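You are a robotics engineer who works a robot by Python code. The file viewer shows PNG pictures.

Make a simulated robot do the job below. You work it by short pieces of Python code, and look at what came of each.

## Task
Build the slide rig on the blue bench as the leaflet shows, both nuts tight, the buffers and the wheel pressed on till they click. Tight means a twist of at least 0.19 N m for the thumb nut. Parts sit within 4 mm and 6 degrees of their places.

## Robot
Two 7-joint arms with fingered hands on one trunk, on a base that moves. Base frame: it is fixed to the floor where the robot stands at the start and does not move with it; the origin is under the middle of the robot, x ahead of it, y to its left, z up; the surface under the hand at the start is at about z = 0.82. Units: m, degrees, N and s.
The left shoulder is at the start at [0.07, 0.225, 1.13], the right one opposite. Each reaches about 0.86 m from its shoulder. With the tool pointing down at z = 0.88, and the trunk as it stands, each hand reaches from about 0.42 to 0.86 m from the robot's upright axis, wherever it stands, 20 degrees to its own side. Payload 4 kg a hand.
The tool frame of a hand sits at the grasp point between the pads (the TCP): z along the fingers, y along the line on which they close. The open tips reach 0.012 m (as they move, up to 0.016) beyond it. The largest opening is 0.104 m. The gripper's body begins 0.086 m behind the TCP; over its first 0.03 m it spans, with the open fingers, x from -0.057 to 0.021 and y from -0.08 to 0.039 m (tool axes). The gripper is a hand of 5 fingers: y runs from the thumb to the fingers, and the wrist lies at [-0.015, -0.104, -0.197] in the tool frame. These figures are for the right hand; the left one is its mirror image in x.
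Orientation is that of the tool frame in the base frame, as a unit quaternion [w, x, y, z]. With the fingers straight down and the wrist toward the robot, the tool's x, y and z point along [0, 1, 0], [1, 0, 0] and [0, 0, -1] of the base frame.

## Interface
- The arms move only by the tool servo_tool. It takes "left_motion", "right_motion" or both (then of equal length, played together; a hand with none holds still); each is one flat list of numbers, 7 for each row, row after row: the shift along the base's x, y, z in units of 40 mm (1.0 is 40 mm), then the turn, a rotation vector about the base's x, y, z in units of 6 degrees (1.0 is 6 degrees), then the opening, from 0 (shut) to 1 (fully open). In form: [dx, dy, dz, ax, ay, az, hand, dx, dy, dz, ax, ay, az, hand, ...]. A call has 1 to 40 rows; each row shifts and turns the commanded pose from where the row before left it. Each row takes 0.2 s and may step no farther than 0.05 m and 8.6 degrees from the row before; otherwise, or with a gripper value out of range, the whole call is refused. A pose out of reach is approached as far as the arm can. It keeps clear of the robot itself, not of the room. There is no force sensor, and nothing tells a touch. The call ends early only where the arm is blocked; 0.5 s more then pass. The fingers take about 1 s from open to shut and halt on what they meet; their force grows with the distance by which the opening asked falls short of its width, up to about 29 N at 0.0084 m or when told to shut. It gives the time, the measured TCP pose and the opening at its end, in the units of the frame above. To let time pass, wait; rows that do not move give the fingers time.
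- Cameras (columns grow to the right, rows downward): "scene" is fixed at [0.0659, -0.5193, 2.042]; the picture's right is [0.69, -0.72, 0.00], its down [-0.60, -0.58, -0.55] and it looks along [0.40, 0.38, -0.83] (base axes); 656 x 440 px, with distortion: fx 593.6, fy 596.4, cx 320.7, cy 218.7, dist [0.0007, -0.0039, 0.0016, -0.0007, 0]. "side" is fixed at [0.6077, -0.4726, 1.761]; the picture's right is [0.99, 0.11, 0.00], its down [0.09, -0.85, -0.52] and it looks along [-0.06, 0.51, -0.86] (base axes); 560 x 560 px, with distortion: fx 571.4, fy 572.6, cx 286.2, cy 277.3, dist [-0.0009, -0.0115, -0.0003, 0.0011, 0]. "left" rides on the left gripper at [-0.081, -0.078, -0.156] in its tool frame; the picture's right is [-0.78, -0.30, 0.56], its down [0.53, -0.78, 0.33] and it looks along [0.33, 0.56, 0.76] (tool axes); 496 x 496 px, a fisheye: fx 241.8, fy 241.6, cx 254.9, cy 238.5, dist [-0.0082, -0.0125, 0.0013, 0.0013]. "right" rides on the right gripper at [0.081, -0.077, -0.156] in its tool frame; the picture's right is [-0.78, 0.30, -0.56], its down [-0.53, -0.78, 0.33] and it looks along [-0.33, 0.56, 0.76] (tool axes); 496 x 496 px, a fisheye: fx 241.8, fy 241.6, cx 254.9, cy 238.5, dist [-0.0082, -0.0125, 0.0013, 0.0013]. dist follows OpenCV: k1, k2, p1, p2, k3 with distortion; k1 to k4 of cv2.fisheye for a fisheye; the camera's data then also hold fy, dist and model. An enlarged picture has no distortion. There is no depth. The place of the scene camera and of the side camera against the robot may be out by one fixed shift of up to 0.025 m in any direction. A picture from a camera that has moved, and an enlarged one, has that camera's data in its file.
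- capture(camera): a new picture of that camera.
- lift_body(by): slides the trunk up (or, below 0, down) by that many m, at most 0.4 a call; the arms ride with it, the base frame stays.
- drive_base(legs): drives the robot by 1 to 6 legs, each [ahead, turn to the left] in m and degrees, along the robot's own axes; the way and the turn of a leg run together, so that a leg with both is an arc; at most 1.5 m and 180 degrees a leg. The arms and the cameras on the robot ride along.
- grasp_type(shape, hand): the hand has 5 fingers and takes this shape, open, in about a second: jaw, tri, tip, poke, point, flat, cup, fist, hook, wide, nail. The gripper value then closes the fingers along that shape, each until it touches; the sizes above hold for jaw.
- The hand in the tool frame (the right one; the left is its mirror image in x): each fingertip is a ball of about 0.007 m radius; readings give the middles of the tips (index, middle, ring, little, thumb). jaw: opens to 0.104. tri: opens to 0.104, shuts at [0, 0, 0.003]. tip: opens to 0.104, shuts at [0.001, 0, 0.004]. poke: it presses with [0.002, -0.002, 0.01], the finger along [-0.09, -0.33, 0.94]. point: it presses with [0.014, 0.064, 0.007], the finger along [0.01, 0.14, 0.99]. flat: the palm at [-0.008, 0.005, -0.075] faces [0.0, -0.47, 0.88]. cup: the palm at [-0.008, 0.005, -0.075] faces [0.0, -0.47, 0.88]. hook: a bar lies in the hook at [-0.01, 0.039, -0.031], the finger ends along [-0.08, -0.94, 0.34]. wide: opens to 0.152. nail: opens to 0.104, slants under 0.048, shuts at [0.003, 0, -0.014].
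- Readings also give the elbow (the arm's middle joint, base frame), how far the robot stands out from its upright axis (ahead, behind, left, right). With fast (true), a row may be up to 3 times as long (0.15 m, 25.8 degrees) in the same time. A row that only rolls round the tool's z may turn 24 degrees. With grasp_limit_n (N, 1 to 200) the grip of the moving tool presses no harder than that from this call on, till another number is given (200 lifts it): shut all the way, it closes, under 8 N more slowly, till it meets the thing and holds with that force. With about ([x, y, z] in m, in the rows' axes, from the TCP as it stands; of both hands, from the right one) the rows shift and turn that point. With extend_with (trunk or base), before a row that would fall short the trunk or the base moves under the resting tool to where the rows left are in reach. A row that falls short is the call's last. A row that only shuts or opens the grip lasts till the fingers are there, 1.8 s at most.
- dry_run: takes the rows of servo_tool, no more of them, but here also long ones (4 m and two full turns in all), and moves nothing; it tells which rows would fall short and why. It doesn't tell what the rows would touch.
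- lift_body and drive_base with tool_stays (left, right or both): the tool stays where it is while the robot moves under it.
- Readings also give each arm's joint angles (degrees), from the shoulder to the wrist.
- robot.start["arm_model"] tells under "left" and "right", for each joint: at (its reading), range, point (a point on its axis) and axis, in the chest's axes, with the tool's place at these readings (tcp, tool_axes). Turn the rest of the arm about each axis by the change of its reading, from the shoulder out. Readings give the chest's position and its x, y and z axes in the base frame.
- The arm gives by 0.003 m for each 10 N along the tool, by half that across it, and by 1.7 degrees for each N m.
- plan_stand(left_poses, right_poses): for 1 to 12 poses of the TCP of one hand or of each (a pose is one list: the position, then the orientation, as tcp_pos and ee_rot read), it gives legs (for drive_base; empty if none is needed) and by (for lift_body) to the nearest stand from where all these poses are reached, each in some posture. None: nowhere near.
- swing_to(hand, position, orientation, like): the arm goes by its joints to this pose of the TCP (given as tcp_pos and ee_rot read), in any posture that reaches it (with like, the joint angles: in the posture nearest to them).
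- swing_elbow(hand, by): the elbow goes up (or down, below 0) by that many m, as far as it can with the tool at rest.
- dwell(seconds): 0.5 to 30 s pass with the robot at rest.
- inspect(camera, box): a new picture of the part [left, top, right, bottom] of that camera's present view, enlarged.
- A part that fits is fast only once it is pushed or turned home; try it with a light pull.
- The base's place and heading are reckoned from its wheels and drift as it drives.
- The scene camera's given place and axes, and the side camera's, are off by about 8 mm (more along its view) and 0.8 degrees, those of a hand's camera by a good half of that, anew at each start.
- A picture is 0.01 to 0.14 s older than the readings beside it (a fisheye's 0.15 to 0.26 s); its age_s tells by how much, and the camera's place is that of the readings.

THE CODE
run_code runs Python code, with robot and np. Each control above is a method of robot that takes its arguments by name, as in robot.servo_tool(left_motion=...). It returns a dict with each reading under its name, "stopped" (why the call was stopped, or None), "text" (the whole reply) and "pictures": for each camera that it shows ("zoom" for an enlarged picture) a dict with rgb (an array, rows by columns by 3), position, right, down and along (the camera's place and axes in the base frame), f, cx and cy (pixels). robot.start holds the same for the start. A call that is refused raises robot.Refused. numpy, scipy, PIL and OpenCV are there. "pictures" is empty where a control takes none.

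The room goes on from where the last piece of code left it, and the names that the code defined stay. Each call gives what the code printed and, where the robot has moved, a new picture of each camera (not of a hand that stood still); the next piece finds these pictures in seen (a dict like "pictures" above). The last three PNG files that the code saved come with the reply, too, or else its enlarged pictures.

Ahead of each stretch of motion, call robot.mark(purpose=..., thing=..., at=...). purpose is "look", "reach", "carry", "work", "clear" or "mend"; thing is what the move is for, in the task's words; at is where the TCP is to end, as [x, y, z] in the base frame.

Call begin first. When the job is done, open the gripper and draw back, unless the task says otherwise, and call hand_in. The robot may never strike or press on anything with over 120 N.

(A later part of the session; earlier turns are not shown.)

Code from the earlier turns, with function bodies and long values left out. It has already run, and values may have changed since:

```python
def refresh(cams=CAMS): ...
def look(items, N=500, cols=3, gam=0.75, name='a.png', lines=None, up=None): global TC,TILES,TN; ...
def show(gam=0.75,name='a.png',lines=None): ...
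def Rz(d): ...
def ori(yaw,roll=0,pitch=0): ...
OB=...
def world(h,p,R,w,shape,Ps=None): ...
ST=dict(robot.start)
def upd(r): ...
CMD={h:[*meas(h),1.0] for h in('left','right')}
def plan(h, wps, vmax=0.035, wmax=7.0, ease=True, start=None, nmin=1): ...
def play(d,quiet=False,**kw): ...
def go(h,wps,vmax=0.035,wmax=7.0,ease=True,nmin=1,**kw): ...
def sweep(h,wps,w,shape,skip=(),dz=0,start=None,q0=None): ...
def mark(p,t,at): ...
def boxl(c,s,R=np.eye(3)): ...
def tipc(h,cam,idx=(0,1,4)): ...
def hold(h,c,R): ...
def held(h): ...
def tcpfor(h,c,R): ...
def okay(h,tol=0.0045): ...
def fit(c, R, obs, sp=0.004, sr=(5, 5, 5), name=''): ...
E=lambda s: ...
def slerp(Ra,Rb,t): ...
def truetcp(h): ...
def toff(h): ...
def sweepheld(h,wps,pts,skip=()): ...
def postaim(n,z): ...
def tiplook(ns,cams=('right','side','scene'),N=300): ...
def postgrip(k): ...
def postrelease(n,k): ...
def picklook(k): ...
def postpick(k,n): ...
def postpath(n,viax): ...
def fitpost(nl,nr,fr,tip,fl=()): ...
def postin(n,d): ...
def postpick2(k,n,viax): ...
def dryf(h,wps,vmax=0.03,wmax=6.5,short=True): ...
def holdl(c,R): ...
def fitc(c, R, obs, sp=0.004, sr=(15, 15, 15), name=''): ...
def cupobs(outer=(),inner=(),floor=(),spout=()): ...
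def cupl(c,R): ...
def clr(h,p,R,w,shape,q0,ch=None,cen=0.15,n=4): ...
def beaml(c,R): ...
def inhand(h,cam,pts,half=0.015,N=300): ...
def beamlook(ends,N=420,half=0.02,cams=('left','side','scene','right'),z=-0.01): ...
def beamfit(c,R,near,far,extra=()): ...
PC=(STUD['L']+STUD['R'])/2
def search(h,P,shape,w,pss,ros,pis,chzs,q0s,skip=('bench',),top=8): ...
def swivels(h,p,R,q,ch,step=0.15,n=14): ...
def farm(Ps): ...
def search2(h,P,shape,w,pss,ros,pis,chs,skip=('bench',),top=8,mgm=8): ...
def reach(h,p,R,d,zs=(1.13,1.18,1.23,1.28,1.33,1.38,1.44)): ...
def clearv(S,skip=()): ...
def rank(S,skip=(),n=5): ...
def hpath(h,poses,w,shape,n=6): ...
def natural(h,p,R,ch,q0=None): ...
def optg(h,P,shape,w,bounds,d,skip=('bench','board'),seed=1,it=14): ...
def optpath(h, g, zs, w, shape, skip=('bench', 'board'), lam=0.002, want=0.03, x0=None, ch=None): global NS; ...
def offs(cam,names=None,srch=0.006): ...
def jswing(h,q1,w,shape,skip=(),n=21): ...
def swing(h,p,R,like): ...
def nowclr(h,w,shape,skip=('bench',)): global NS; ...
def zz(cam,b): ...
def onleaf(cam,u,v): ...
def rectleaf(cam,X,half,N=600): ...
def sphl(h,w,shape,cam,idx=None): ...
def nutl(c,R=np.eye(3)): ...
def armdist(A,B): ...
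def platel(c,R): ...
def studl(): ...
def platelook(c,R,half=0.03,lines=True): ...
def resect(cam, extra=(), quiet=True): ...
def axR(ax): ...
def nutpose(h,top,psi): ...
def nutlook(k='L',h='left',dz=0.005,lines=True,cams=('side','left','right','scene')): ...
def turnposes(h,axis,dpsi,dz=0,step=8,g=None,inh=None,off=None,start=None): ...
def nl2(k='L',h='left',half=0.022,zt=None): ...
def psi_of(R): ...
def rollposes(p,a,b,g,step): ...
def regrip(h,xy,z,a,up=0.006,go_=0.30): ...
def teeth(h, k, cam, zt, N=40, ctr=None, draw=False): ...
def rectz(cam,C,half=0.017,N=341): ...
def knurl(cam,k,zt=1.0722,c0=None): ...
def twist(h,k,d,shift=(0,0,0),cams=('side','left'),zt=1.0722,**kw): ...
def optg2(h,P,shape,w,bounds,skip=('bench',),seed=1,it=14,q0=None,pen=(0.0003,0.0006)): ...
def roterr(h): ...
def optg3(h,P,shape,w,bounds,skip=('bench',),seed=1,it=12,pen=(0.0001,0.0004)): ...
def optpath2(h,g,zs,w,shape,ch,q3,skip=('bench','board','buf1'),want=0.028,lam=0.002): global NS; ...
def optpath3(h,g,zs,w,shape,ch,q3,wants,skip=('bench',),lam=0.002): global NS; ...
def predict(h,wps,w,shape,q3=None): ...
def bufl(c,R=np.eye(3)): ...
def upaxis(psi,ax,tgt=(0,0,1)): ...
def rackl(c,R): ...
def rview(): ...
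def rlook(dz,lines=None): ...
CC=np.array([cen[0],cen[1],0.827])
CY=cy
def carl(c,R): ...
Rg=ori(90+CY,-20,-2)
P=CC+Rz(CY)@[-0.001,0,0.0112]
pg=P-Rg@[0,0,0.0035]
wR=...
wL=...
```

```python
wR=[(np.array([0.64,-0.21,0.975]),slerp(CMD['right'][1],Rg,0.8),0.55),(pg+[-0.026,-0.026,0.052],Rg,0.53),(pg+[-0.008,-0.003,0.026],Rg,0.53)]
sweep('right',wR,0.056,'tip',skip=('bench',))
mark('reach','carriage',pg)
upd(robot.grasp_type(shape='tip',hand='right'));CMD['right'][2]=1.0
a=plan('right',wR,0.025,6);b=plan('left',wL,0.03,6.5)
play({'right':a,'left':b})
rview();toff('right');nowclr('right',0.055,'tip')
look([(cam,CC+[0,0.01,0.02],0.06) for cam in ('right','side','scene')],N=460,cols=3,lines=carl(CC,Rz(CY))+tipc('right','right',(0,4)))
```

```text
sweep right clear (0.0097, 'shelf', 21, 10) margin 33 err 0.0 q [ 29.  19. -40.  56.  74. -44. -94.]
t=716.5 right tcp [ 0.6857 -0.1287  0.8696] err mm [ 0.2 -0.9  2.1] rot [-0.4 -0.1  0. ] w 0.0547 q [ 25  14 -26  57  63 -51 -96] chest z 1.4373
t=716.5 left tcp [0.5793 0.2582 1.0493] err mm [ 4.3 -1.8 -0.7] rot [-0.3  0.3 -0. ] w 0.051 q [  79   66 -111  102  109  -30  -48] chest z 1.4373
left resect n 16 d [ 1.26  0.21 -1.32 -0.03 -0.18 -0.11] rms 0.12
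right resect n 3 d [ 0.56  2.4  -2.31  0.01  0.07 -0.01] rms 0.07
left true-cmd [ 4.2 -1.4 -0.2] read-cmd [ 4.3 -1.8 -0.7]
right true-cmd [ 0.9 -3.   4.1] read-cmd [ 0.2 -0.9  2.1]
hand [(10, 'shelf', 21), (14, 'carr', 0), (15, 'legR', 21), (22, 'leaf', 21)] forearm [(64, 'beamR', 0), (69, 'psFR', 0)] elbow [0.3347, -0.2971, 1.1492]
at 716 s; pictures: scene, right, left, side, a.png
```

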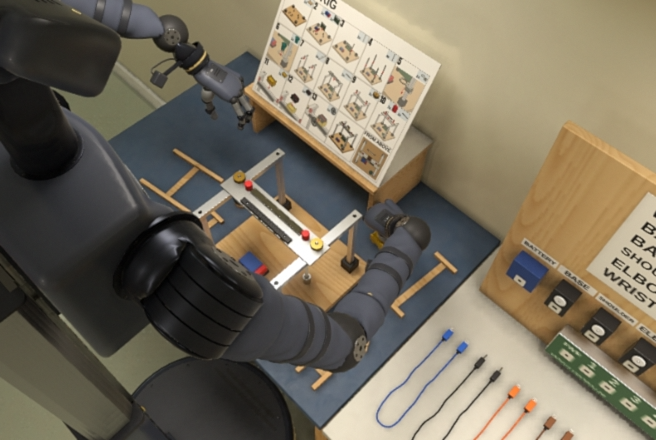

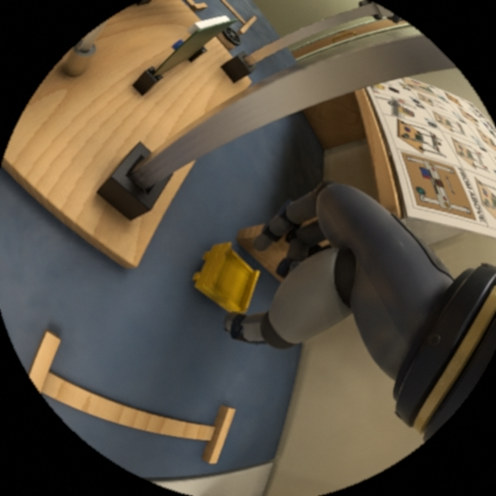

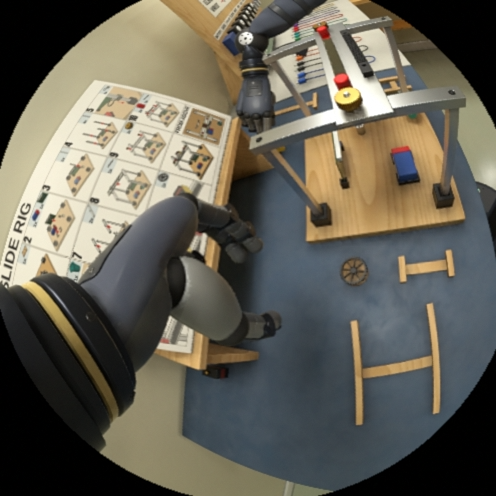

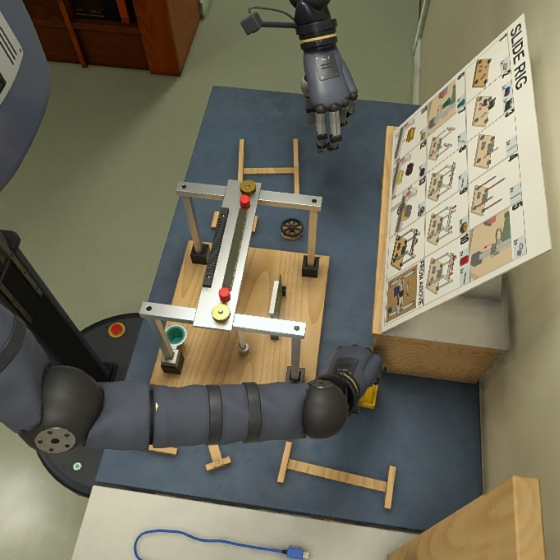

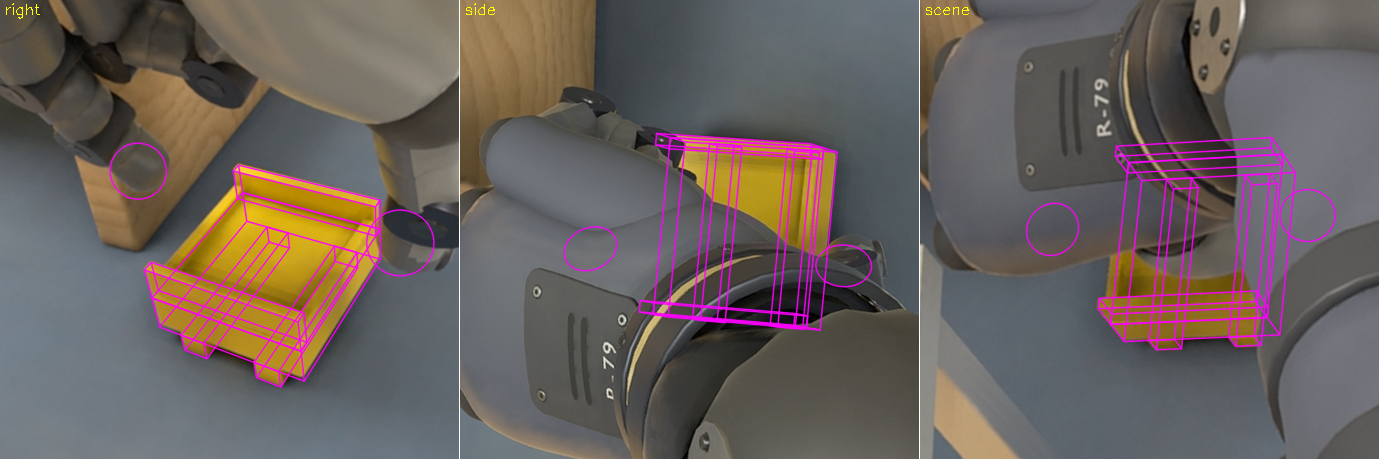

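```python
pg=pg+[-0.0005,0.001,-0.0015]
go('right',[(pg+[-0.002,0,0.008],Rg,0.52),(pg,Rg,0.5)],vmax=0.008,nmin=3)
refresh();resect('right');resect('left');toff('right');nowclr('right',0.052,'tip')
print(ST['right_fingertips'])
pt_,Rt_=truetcp('right')
for i in(0,4): print(((Rz(CY).T@(pt_+Rt_@np.array(ST['right_fingertips'][i])-CC))*1000).round(1)+[0,0,6])
look([('right',CC+[0,0,0.01],0.05),('left',CC+[0,0,0.01],0.05)],N=650,cols=2,lines=carl(CC,Rz(CY)))
```

```text
t=718.1 right tcp [ 0.6945 -0.125   0.8422] err mm [ 1.5 -1.2  2.2] rot [-0.5 -0.1 -0.2] w 0.0521 q [  28   10  -26   45   66  -48 -105] chest z 1.4373
right resect n 0 d [0. 0. 0. 0. 0. 0.] rms None
left resect n 16 d [ 1.71 -0.01 -1.29 -0.01 -0.01  0.04] rms 0.12
right true-cmd [ 3.2 -0.9  2.4] read-cmd [ 1.5 -1.2  2.2]
hand [(-1, 'carr', 10), (8, 'legR', 1), (21, 'shelf', 21), (42, 'leaf', 21)] forearm [(61, 'beamR', 1), (65, 'psFR', 1)] elbow [0.3512, -0.2718, 1.1569]
[[0.0007, 0.0338, 0.0038], [-0.0087, -0.0038, -0.0466], [-0.0249, -0.0072, -0.0547], [-0.0363, -0.0081, -0.061], [0.0002, -0.0343, 0.0039]]
[ 0.8 34.2 18.4]
[  2.  -33.9  16.7]
at 718 s; pictures: scene, right, side, a.png
```

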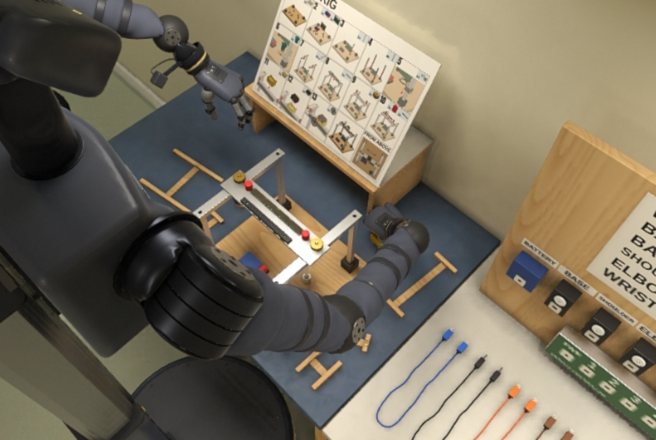

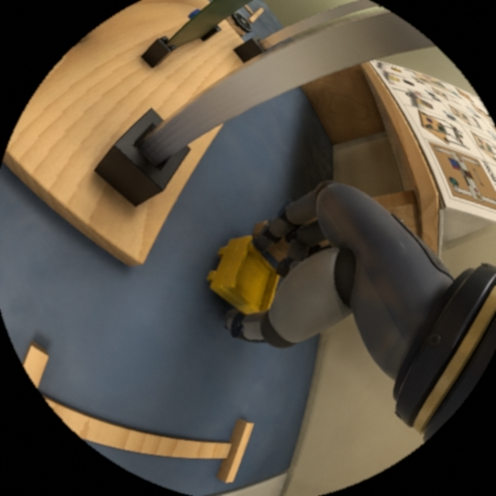

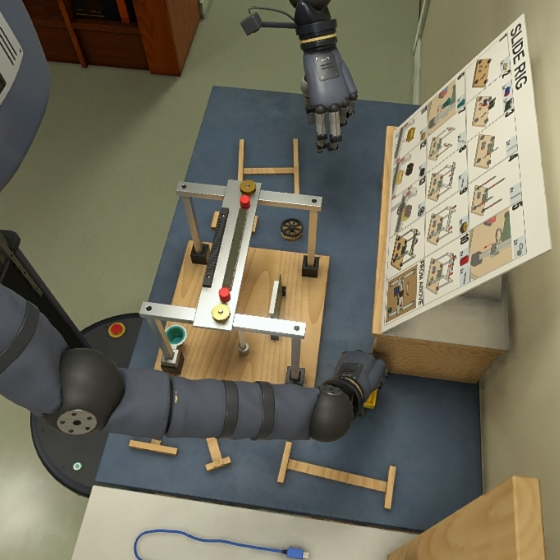

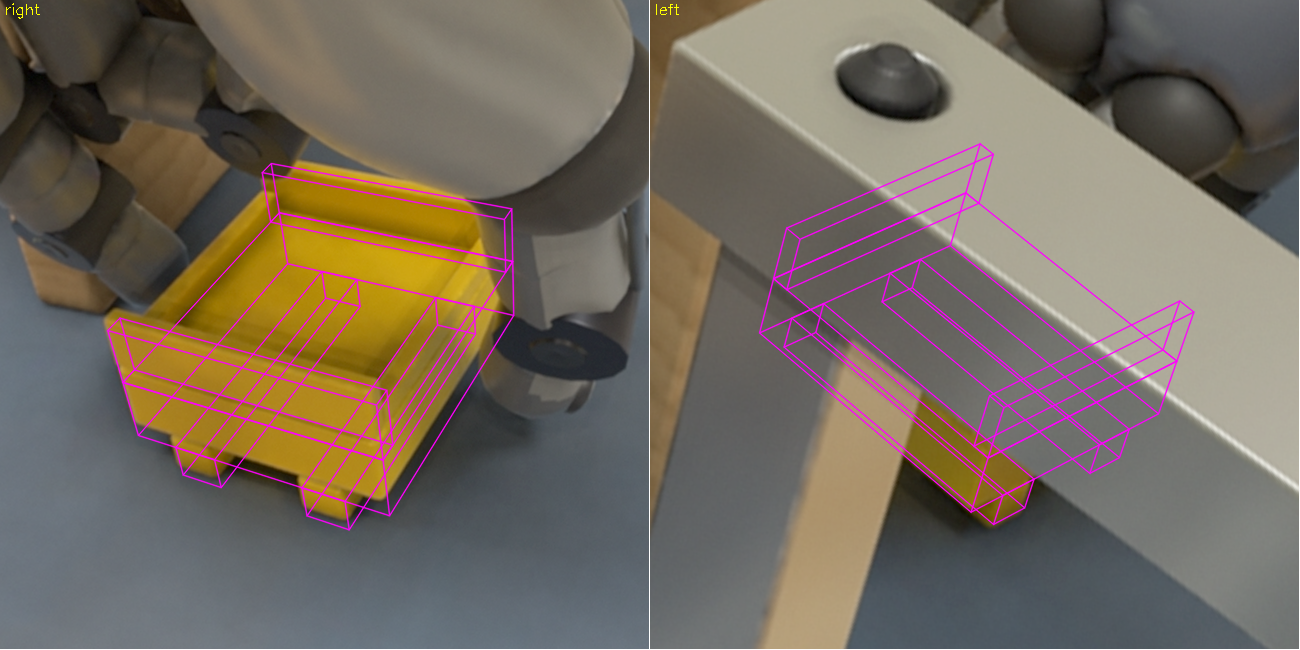

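```python
a_=0.0235;b_=0.0215
obs=[((104,318),(-a_,b_,0.021)),((375,393),(-a_,-b_,0.021)),((134,423),(-a_,b_,0)),((385,498),(-a_,-b_,0)),((178,466),(-a_,0.0147,-0.006)),((347,520),(-a_,-0.0147,-0.006)),((303,505),(-a_,-0.0074,-0.006)),((218,477),(-a_,0.0074,-0.006)),((430,435),(-a_,-b_,0),(a_,-b_,0)),((470,376),(-a_,-b_,0),(a_,-b_,0)),((400,176),(a_,-b_,0.021),(a_,b_,0.021))]
cf,Rf=fit(CC,Rz(CY),obs,sp=0.0025,sr=(0.5,0.5,0.5))
for i in(0,4): print(((Rf.T@(pt_+Rt_@np.array(ST['right_fingertips'][i])-cf))*1000).round(1)+[0,0,6])
show(lines=carl(cf,Rf))
```

```text
fit [ 0.6959 -0.1247  0.829 ] shift [0.2 0.2 2. ] rot [ 0.   0.2 -0. ] sd [0.5 0.3 0.5] [0.3 0.3 0.3] res [ 0.   0.1  0.1  0.1  0.2  0.2 -0.1 -0.1 -0.2 -0.5 -0.4 -0.6  0.3  0.   0.2  0.1 -0.   0.1  0.1 -0.   0.   0.  -0.   0.  -0.   0.3  0.1]
[ 0.6 33.9 16.5]
[  1.8 -34.1  14.8]
at 718 s; pictures: a.png
```

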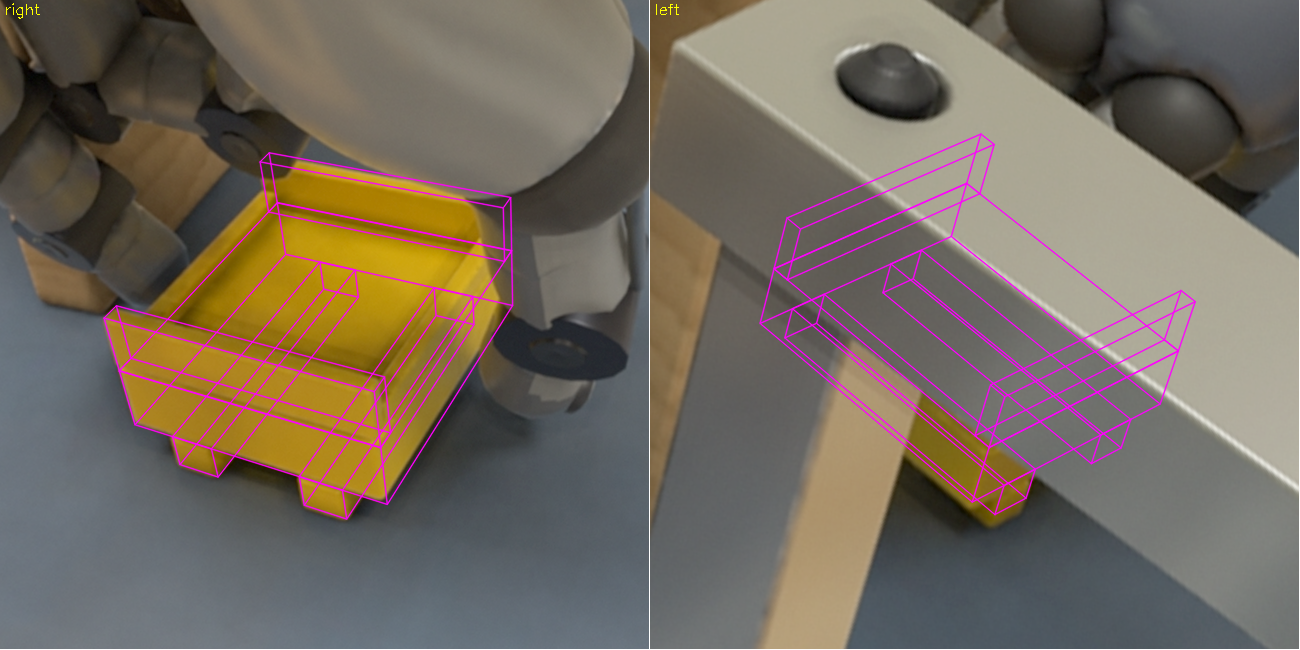

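```python
okay('right')
go('right',[(pg,Rg,0.0)],grasp_limit_n=6)
print(ST['right_fingertips'])
refresh()
look([('right',CC+[0,0,0.01],0.05),('side',CC+[0,0,0.01],0.05)],N=650,cols=2,lines=carl(cf,Rf))
hold('right',CC,Rz(CY))
cH=np.array([PC[0],PC[1],1.0656+0.006+0.007]);RC=Rz(-91.47)
pH,RH=tcpfor('right',cH,RC);print(pH,psi_of(RH))
del OB['carr']
wR=[(pg+[-0.006,-0.006,0.018],Rg,0),(pg+[-0.035,-0.04,0.06],Rg,0),(np.array([0.64,-0.215,0.99]),Rz(-5)@Rg,0),(np.array([0.60,-0.19,1.12]),Rz(-30)@Rg,0),(np.array([0.53,-0.08,1.14]),Rz(-65)@Rg,0),(pH+[0.003,-0.005,0.022],RH,0),(pH,RH,0)]
pts=[(x,y,z,0.006) for x in(-0.018,0,0.018) for y in(-0.016,0,0.016) for z in(0,0.015)]
sweep('right',wR[:-1],0.043,'tip',skip=('bench',));sweepheld('right',wR[:-1],pts,skip=('bench',));predict('right',wR,0.04,'tip');dryf('right',wR)
```

```text
t=719.9 right tcp [ 0.6945 -0.1252  0.8421] err mm [ 1.5 -1.4  2.1] rot [-0.5 -0.1 -0.2] w 0.0376 q [  28   10  -26   45   66  -48 -105] chest z 1.4373
[[0.0002, 0.0256, 0.0045], [-0.0088, -0.0034, -0.0575], [-0.0242, -0.0067, -0.064], [-0.0359, -0.0071, -0.069], [-0.0003, -0.0285, 0.003]]
[ 0.4776 -0.0019  1.0916] -0.7857142869109061
sweep right clear (0.0174, 'shelf', 21, 0) margin 8 err 0.0 q [  -3.  -15.  -50.  119.  -55. -103.   17.]
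held clear (0.0285, 'rail', 2, 54)
[ 0.687 -0.13   0.858] [  25.   13.  -26.   53.   65.  -50. -100.] [(68, 'beamR', 1), (71, 'psFR', 1)]
[ 0.658 -0.164  0.9  ] [ 19.  21. -24.  71.  64. -55. -91.] [(101, 'beamR', 0), (104, 'psFR', 0)]
[ 0.64  -0.215  0.99 ] [ 14.  32. -19.  92.  64. -62. -76.] [(150, 'stand', 0), (180, 'beamR', 0)]
[ 0.6  -0.19  1.12] [ 11.  31. -15. 124.  38. -78. -28.] [(207, 'nutR', 3), (212, 'top', 4)]
[ 0.53 -0.08  1.14] [  12.    6.  -41.  132.  -18. -105.    7.] [(100, 'beamR', 8), (103, 'psNR', 8)]
[ 0.481 -0.007  1.114] [   5.   -9.  -54.  119.  -47. -111.   23.] [(91, 'beamR', 9), (95, 'psNR', 9)]
[ 0.478 -0.002  1.092] [   5.   -7.  -56.  117.  -45. -110.   29.] [(88, 'beamR', 8), (90, 'psNR', 8)]
22 every row is in reach
at 720 s; pictures: scene, right, side, a.png
```

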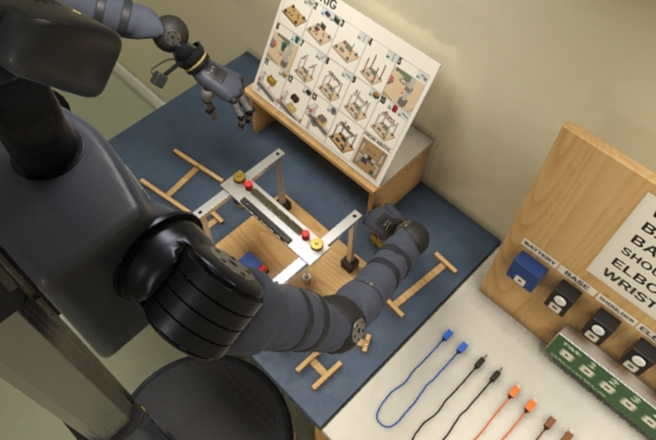

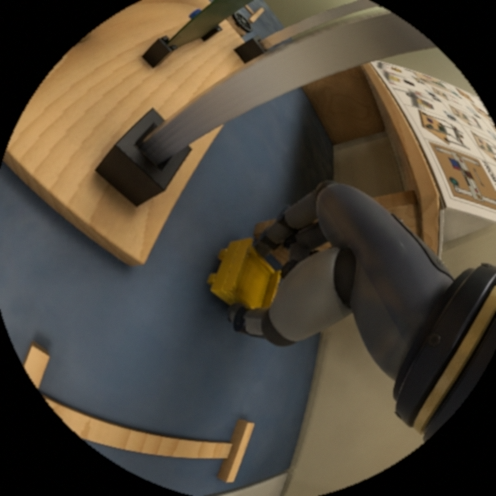

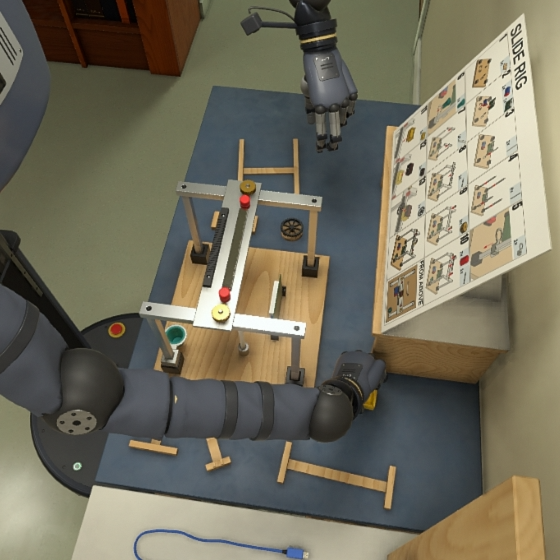

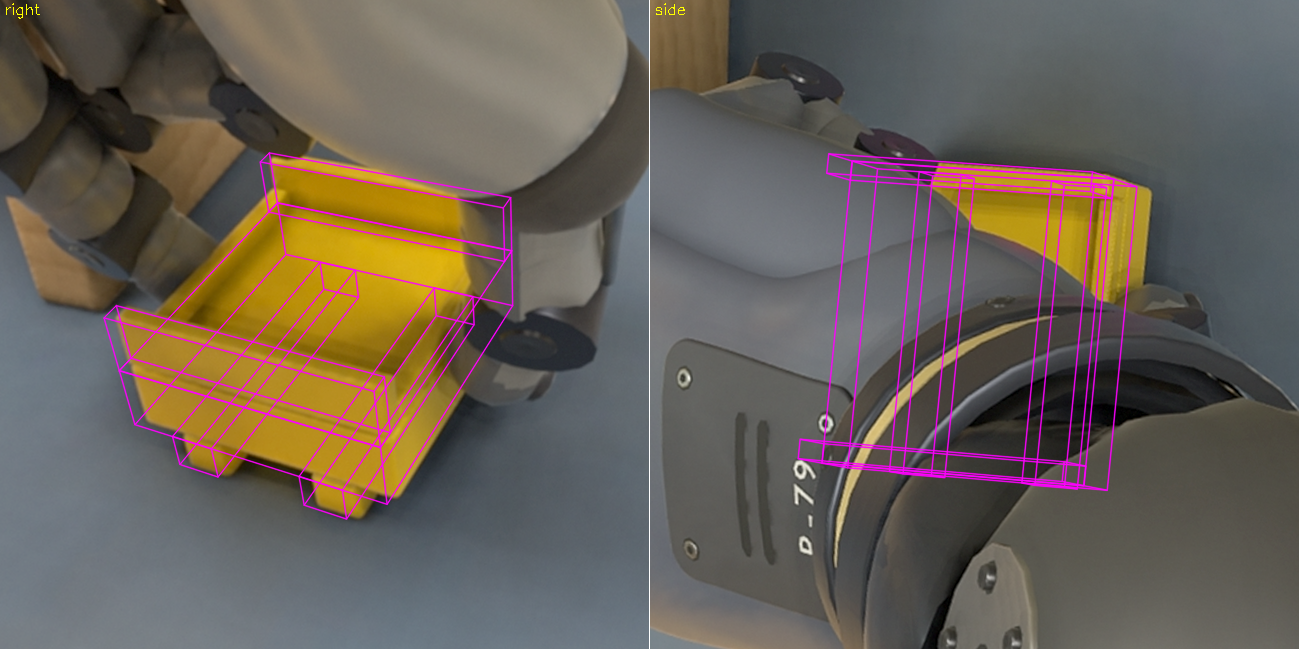

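```python
mark('carry','carriage',pH)
go('right',wR[:2],vmax=0.018,nmin=3)
refresh();resect('right')
c,R=held('right')
look([('right',c+[0,0,0.01],0.05),('side',c+[0,0,0.01],0.05)],N=650,cols=2,lines=carl(c,R))
```

```text
t=721.8 right tcp [ 0.6572 -0.1642  0.9025] err mm [-0.8 -0.4  2.5] rot [-0.5 -0.1 -0.2] w 0.0376 q [ 18  22 -24  72  63 -56 -90] chest z 1.4373
right resect n 10 d [-1.01  0.25 -0.11  0.02  0.01 -0.04] rms 0.04
at 722 s; pictures: scene, right, side, a.png
```

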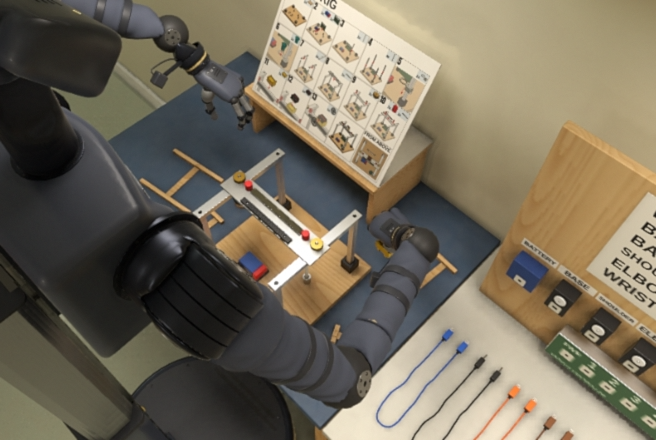

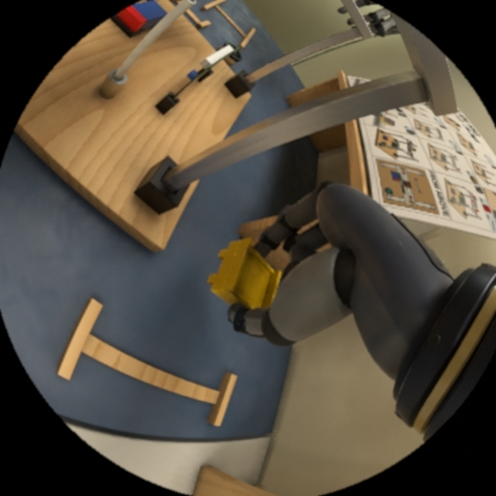

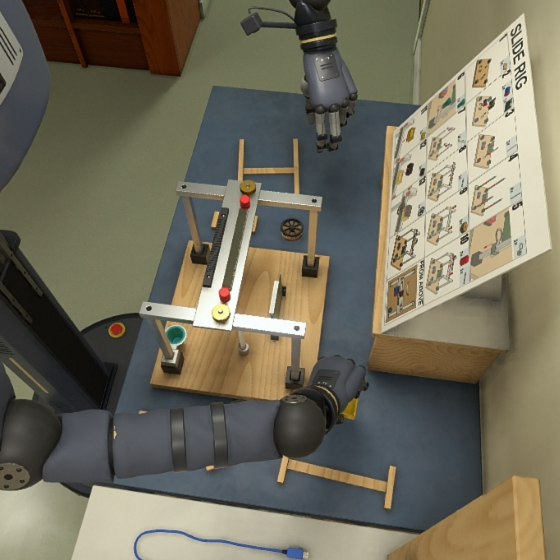

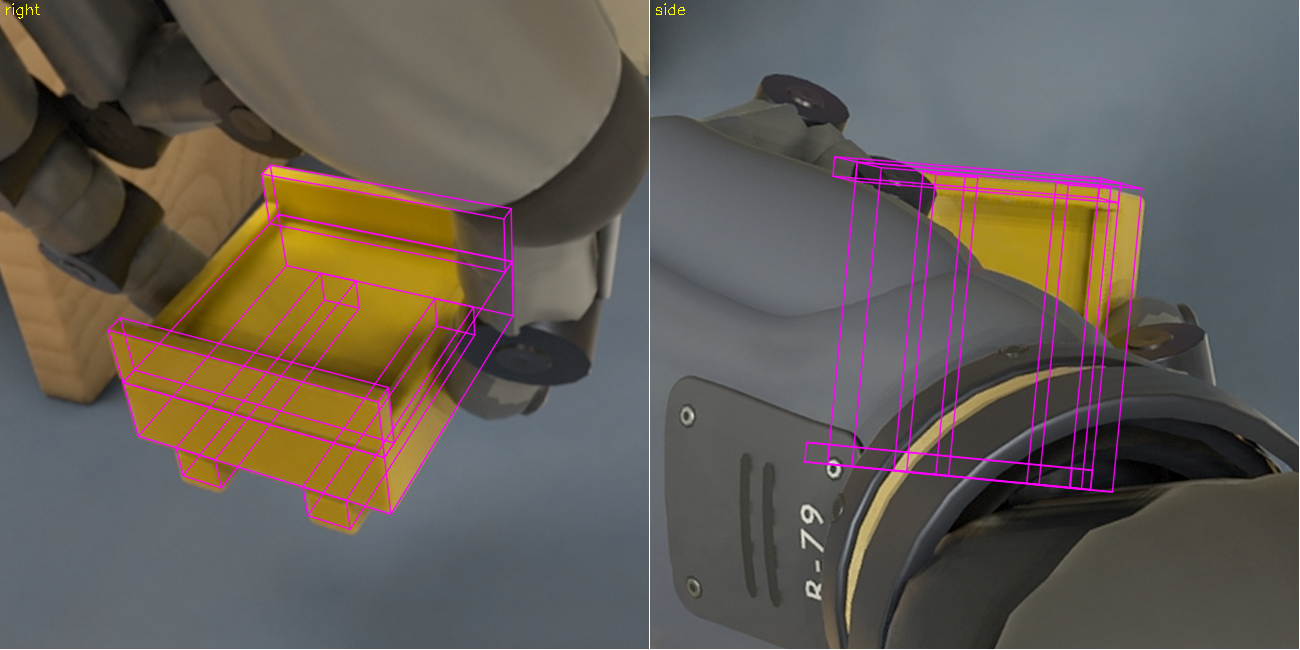

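```python
go('right',wR[2:],vmax=0.028,wmax=6)
refresh();resect('right');resect('left');toff('right');nowclr('right',0.043,'tip')
c,R=held('right')
def raill(): return boxl([PC[0],PC[1],1.0616],[0.144,0.0135,0.008],RC)
look([(cam,c+[0,0,0.002],0.04) for cam in ('right','left','side','scene')],N=650,cols=2,lines=carl(c,R))
```

```text
t=726.5 right tcp [ 0.4785 -0.0028  1.092 ] err mm [ 0.9 -0.9  0.4] rot [-0.2  0.2 -0.1] w 0.0376 q [  11   -3  -60  117  -39 -115   34] chest z 1.4388
right resect n 11 d [ 0.57  1.54 -1.29 -0.01  0.14  0.09] rms 0.11
left resect n 16 d [ 0.9  -0.89 -1.02  0.01  0.01 -0.01] rms 0.12
right true-cmd [-1.1 -0.9  2.3] read-cmd [ 0.9 -0.9  0.4]
hand [(15, 'rack', 10), (23, 'rail', 10), (24, 'top', 10), (67, 'bufL', 1)] forearm [(74, 'beamR', 8), (76, 'psNR', 8)] elbow [0.2544, -0.1877, 1.1192]
at 726 s; pictures: scene, right, side, a.png
```

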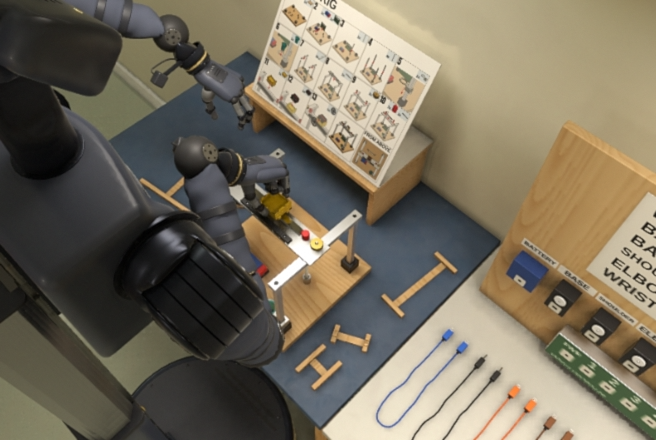

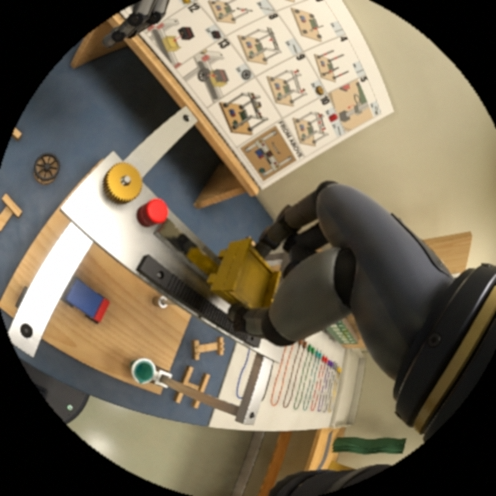

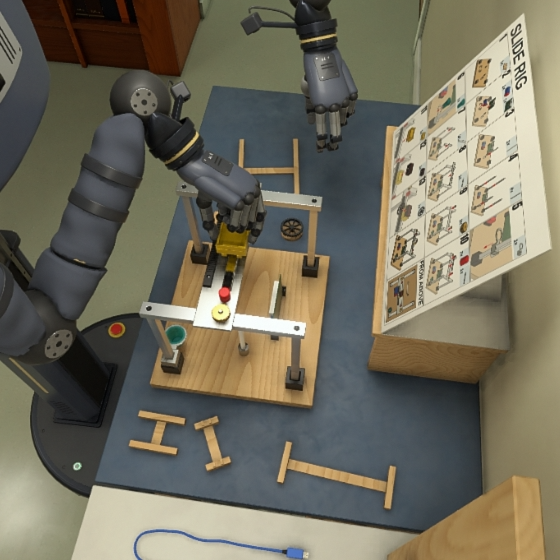

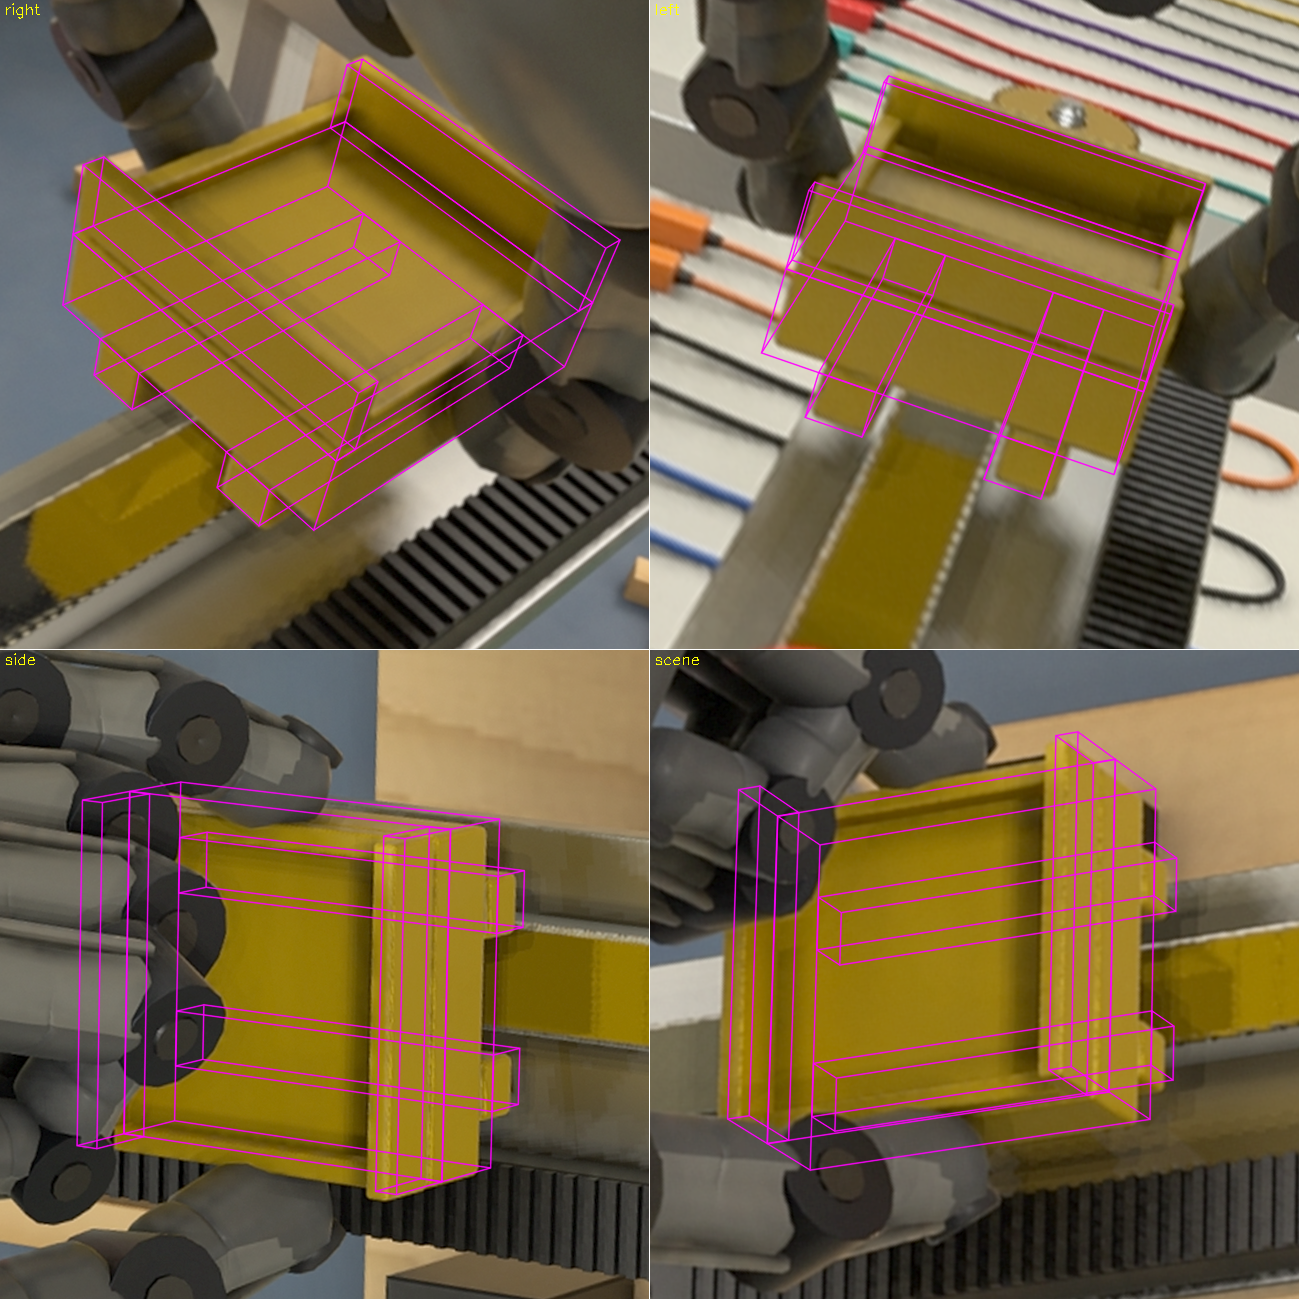

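```python
a_=0.0233;b_=0.0213
obs=[((82,165),(-a_,b_,0.021)),((362,390),(-a_,-b_,0.021)),((67,303),(-a_,b_,0)),((318,527),(-a_,-b_,0)),
((818,195),(-a_,b_,0.021)),((1183,308),(-a_,-b_,0.021)),((775,342),(-a_,b_,0)),((1128,463),(-a_,-b_,0)),((812,413),(-a_,0.0145,-0.006)),((868,433),(-a_,0.0076,-0.006)),((995,476),(-a_,-0.0076,-0.006)),((1052,496),(-a_,-0.0145,-0.006)),
((392,843),(a_,b_,0.021)),((386,1199),(a_,-b_,0.021)),((486,828),(a_,b_,0)),((478,1173),(a_,-b_,0)),((516,876),(a_,0.0145,-0.006)),((515,933),(a_,0.0076,-0.006)),((511,1055),(a_,-0.0076,-0.006)),((510,1112),(a_,-0.0145,-0.006)),
((1066,738),(a_,b_,0.021)),((1057,1072),(a_,-b_,0.021)),((1143,795),(a_,b_,0)),((1138,1121),(a_,-b_,0))]
cf,Rf=fit(c,R,obs)
show(lines=raill())
```

```text
fit [ 0.4758 -0.0041  1.0798] shift [-0.9  0.6  1.2] rot [-0.2  0.2  0.2] sd [0.1 0.2 0.1] [0.3 0.2 0.1] res [-0.3 -0.4  0.2 -0.1 -0.1  0.  -0.1  0.1 -0.2 -0.2  0.  -0.1  0.2 -0.3  0.8  0.3  0.  -0.1  0.   0.4 -0.9  0.4  0.3 -0.7 -0.3 -0.   0.  -0.3 -0.1  0.1  0.1
 -0.1  0.1  0.1 -0.1  0.2 -0.4 -0.1  0.  -0.   0.1  0.1  0.1 -0.2 -0.1 -0.  -0.2 -0.1 -0.2  0.3  0.2 -0.   0.3  0.2 -0.1  0.2  0.2  0.1  0.3  0.2  0.2 -0.
  0.1  0.5 -0.4  0.   0.1 -0.2 -0.1  0.  -0.2 -0.1]
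at 726 s; pictures: a.png
```

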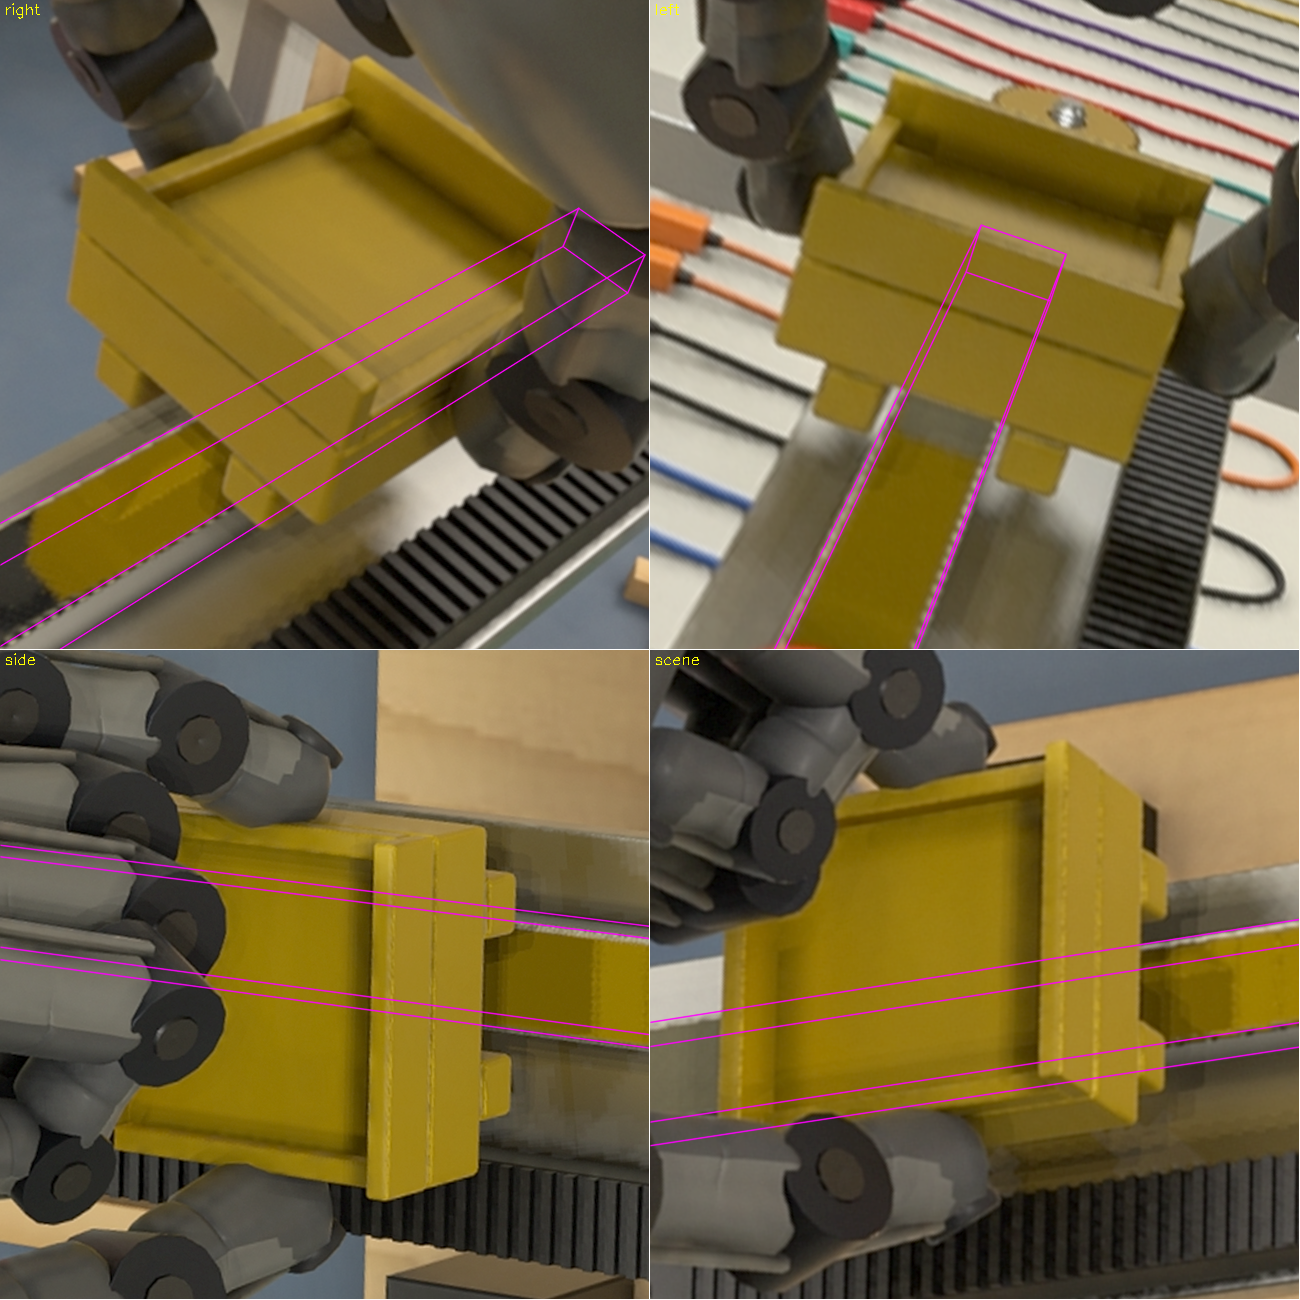

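```python
hold('right',cf,Rf)
CP=np.array([0.4767,-0.0043,1.0656])
p1,R1=tcpfor('right',CP+[0,0,0.0072],RC)
go('right',[(p1,R1,0)],vmax=0.003,nmin=3)
def rv():
    refresh();resect('right');resect('left');toff('right')
rv();c,R=held('right')
look([(cam,c+[0,0,0.002],0.035) for cam in ('right','left','side','scene')],N=650,cols=2,lines=carl(c,R))
```

```text
t=727.7 right tcp [ 0.4795 -0.0012  1.0867] err mm [1.1 1.  2.1] rot [-0.2  0.2 -0.1] w 0.0377 q [  12   -2  -61  116  -37 -115   37] chest z 1.4376
right resect n 11 d [-0.16  1.16 -1.08 -0.1  -0.05  0.15] rms 0.1
left resect n 16 d [ 0.2   1.69 -2.27  0.05  0.03 -0.01] rms 0.12
right true-cmd [-0.1 -0.7  1.5] read-cmd [1.1 1.  2.1]
at 728 s; pictures: scene, right, side, a.png
```

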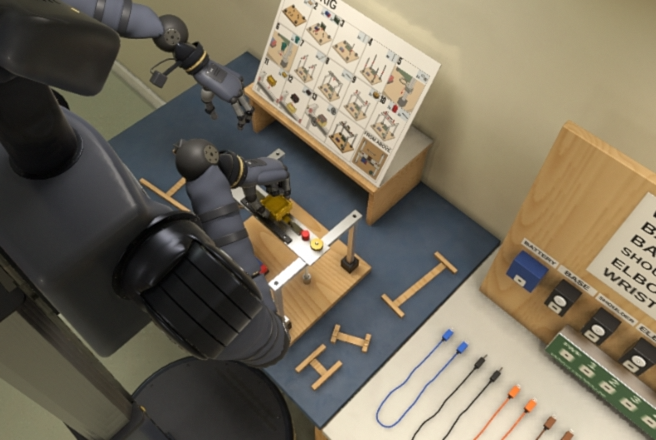

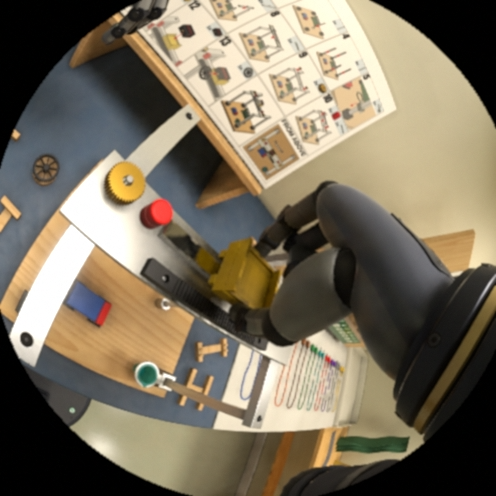

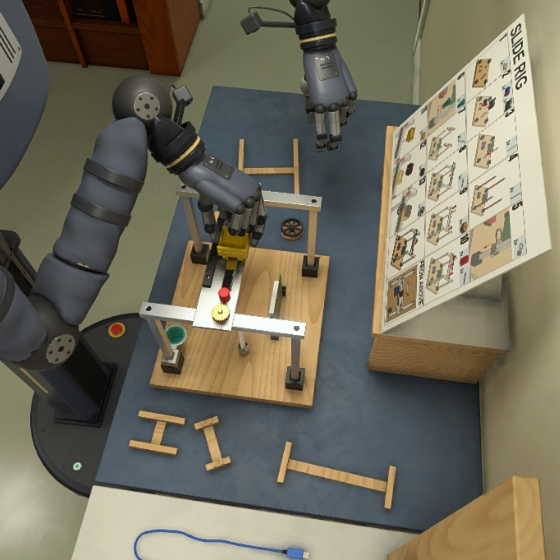

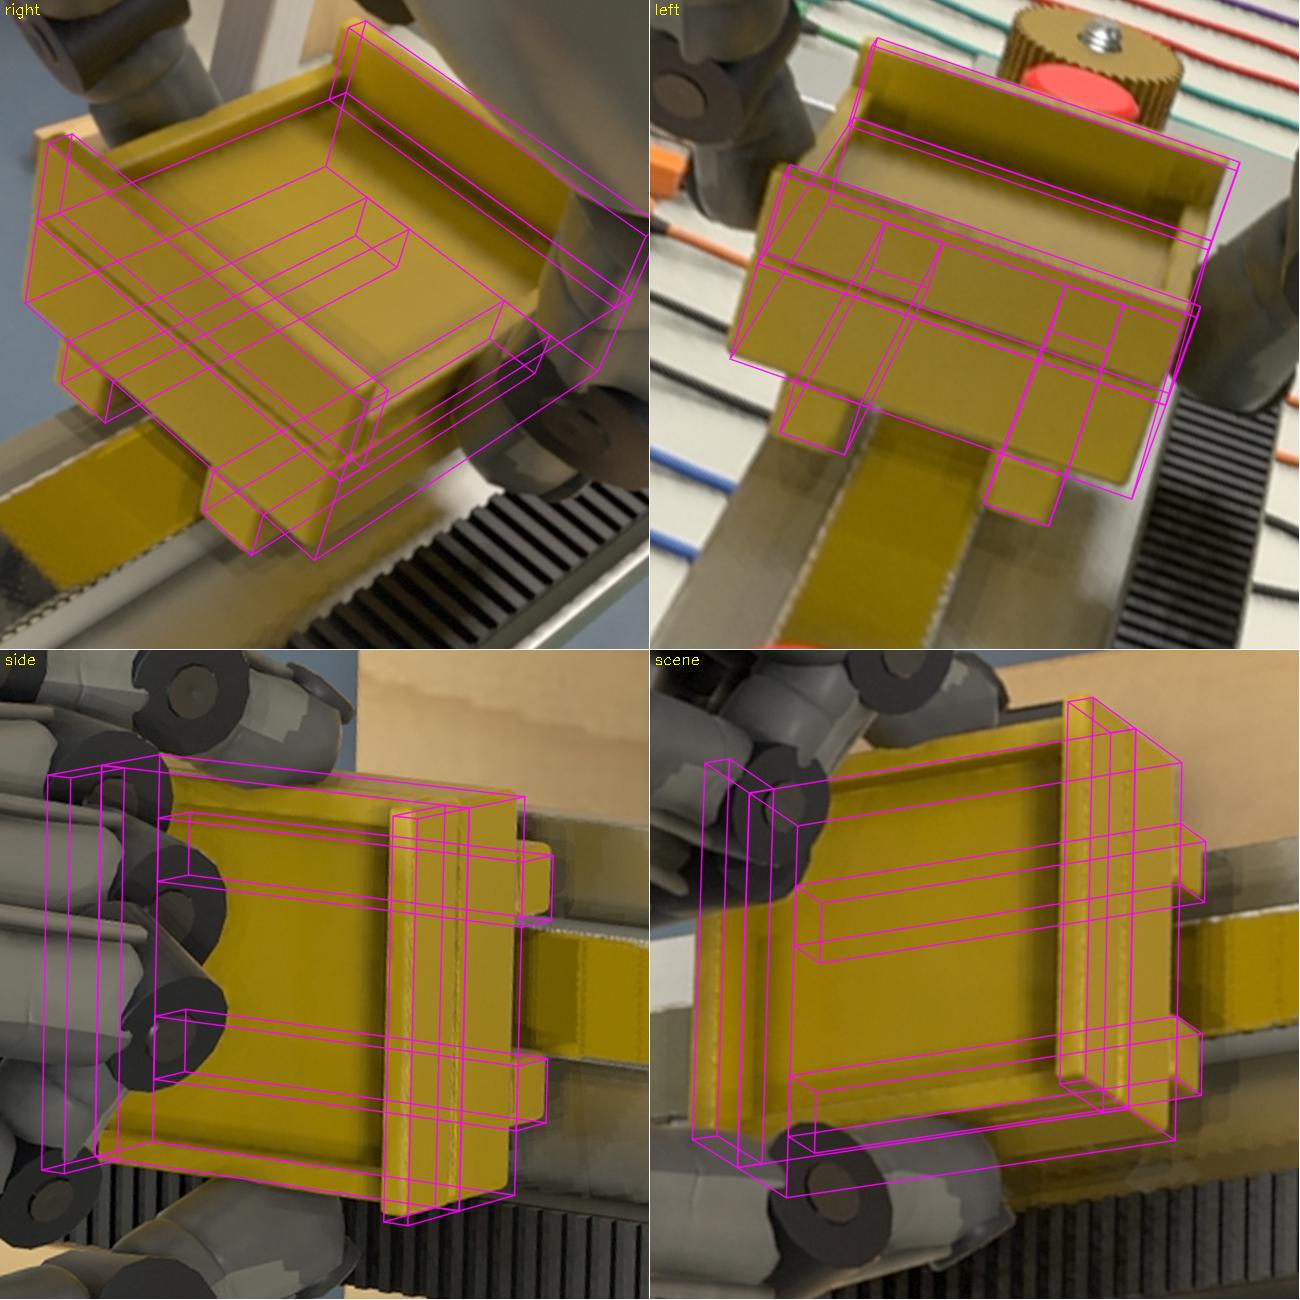

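```python
p2=p1+[-0.0004,0,-0.0062]
mark('carry','carriage',p2)
go('right',[(p2,R1,0)],vmax=0.002,nmin=3)
rv()
look([(cam,CP+[0,0,0.002],0.035) for cam in ('right','left','side','scene')],N=650,cols=2,lines=carl(CP,RC))
```

```text
t=729.1 right tcp [ 0.4803 -0.0008  1.081 ] err mm [2.3 1.4 2.6] rot [-0.1 -0.1 -0.1] w 0.0381 q [  12   -2  -62  115  -37 -114   38] chest z 1.4376
right resect n 11 d [ 0.63  1.52 -1.22  0.07  0.01  0.07] rms 0.12
left resect n 16 d [ 0.31  1.57 -2.47  0.04  0.02  0.  ] rms 0.11
right true-cmd [0.9 0.6 4.1] read-cmd [2.3 1.4 2.6]
at 729 s; pictures: scene, right, side, a.png
```

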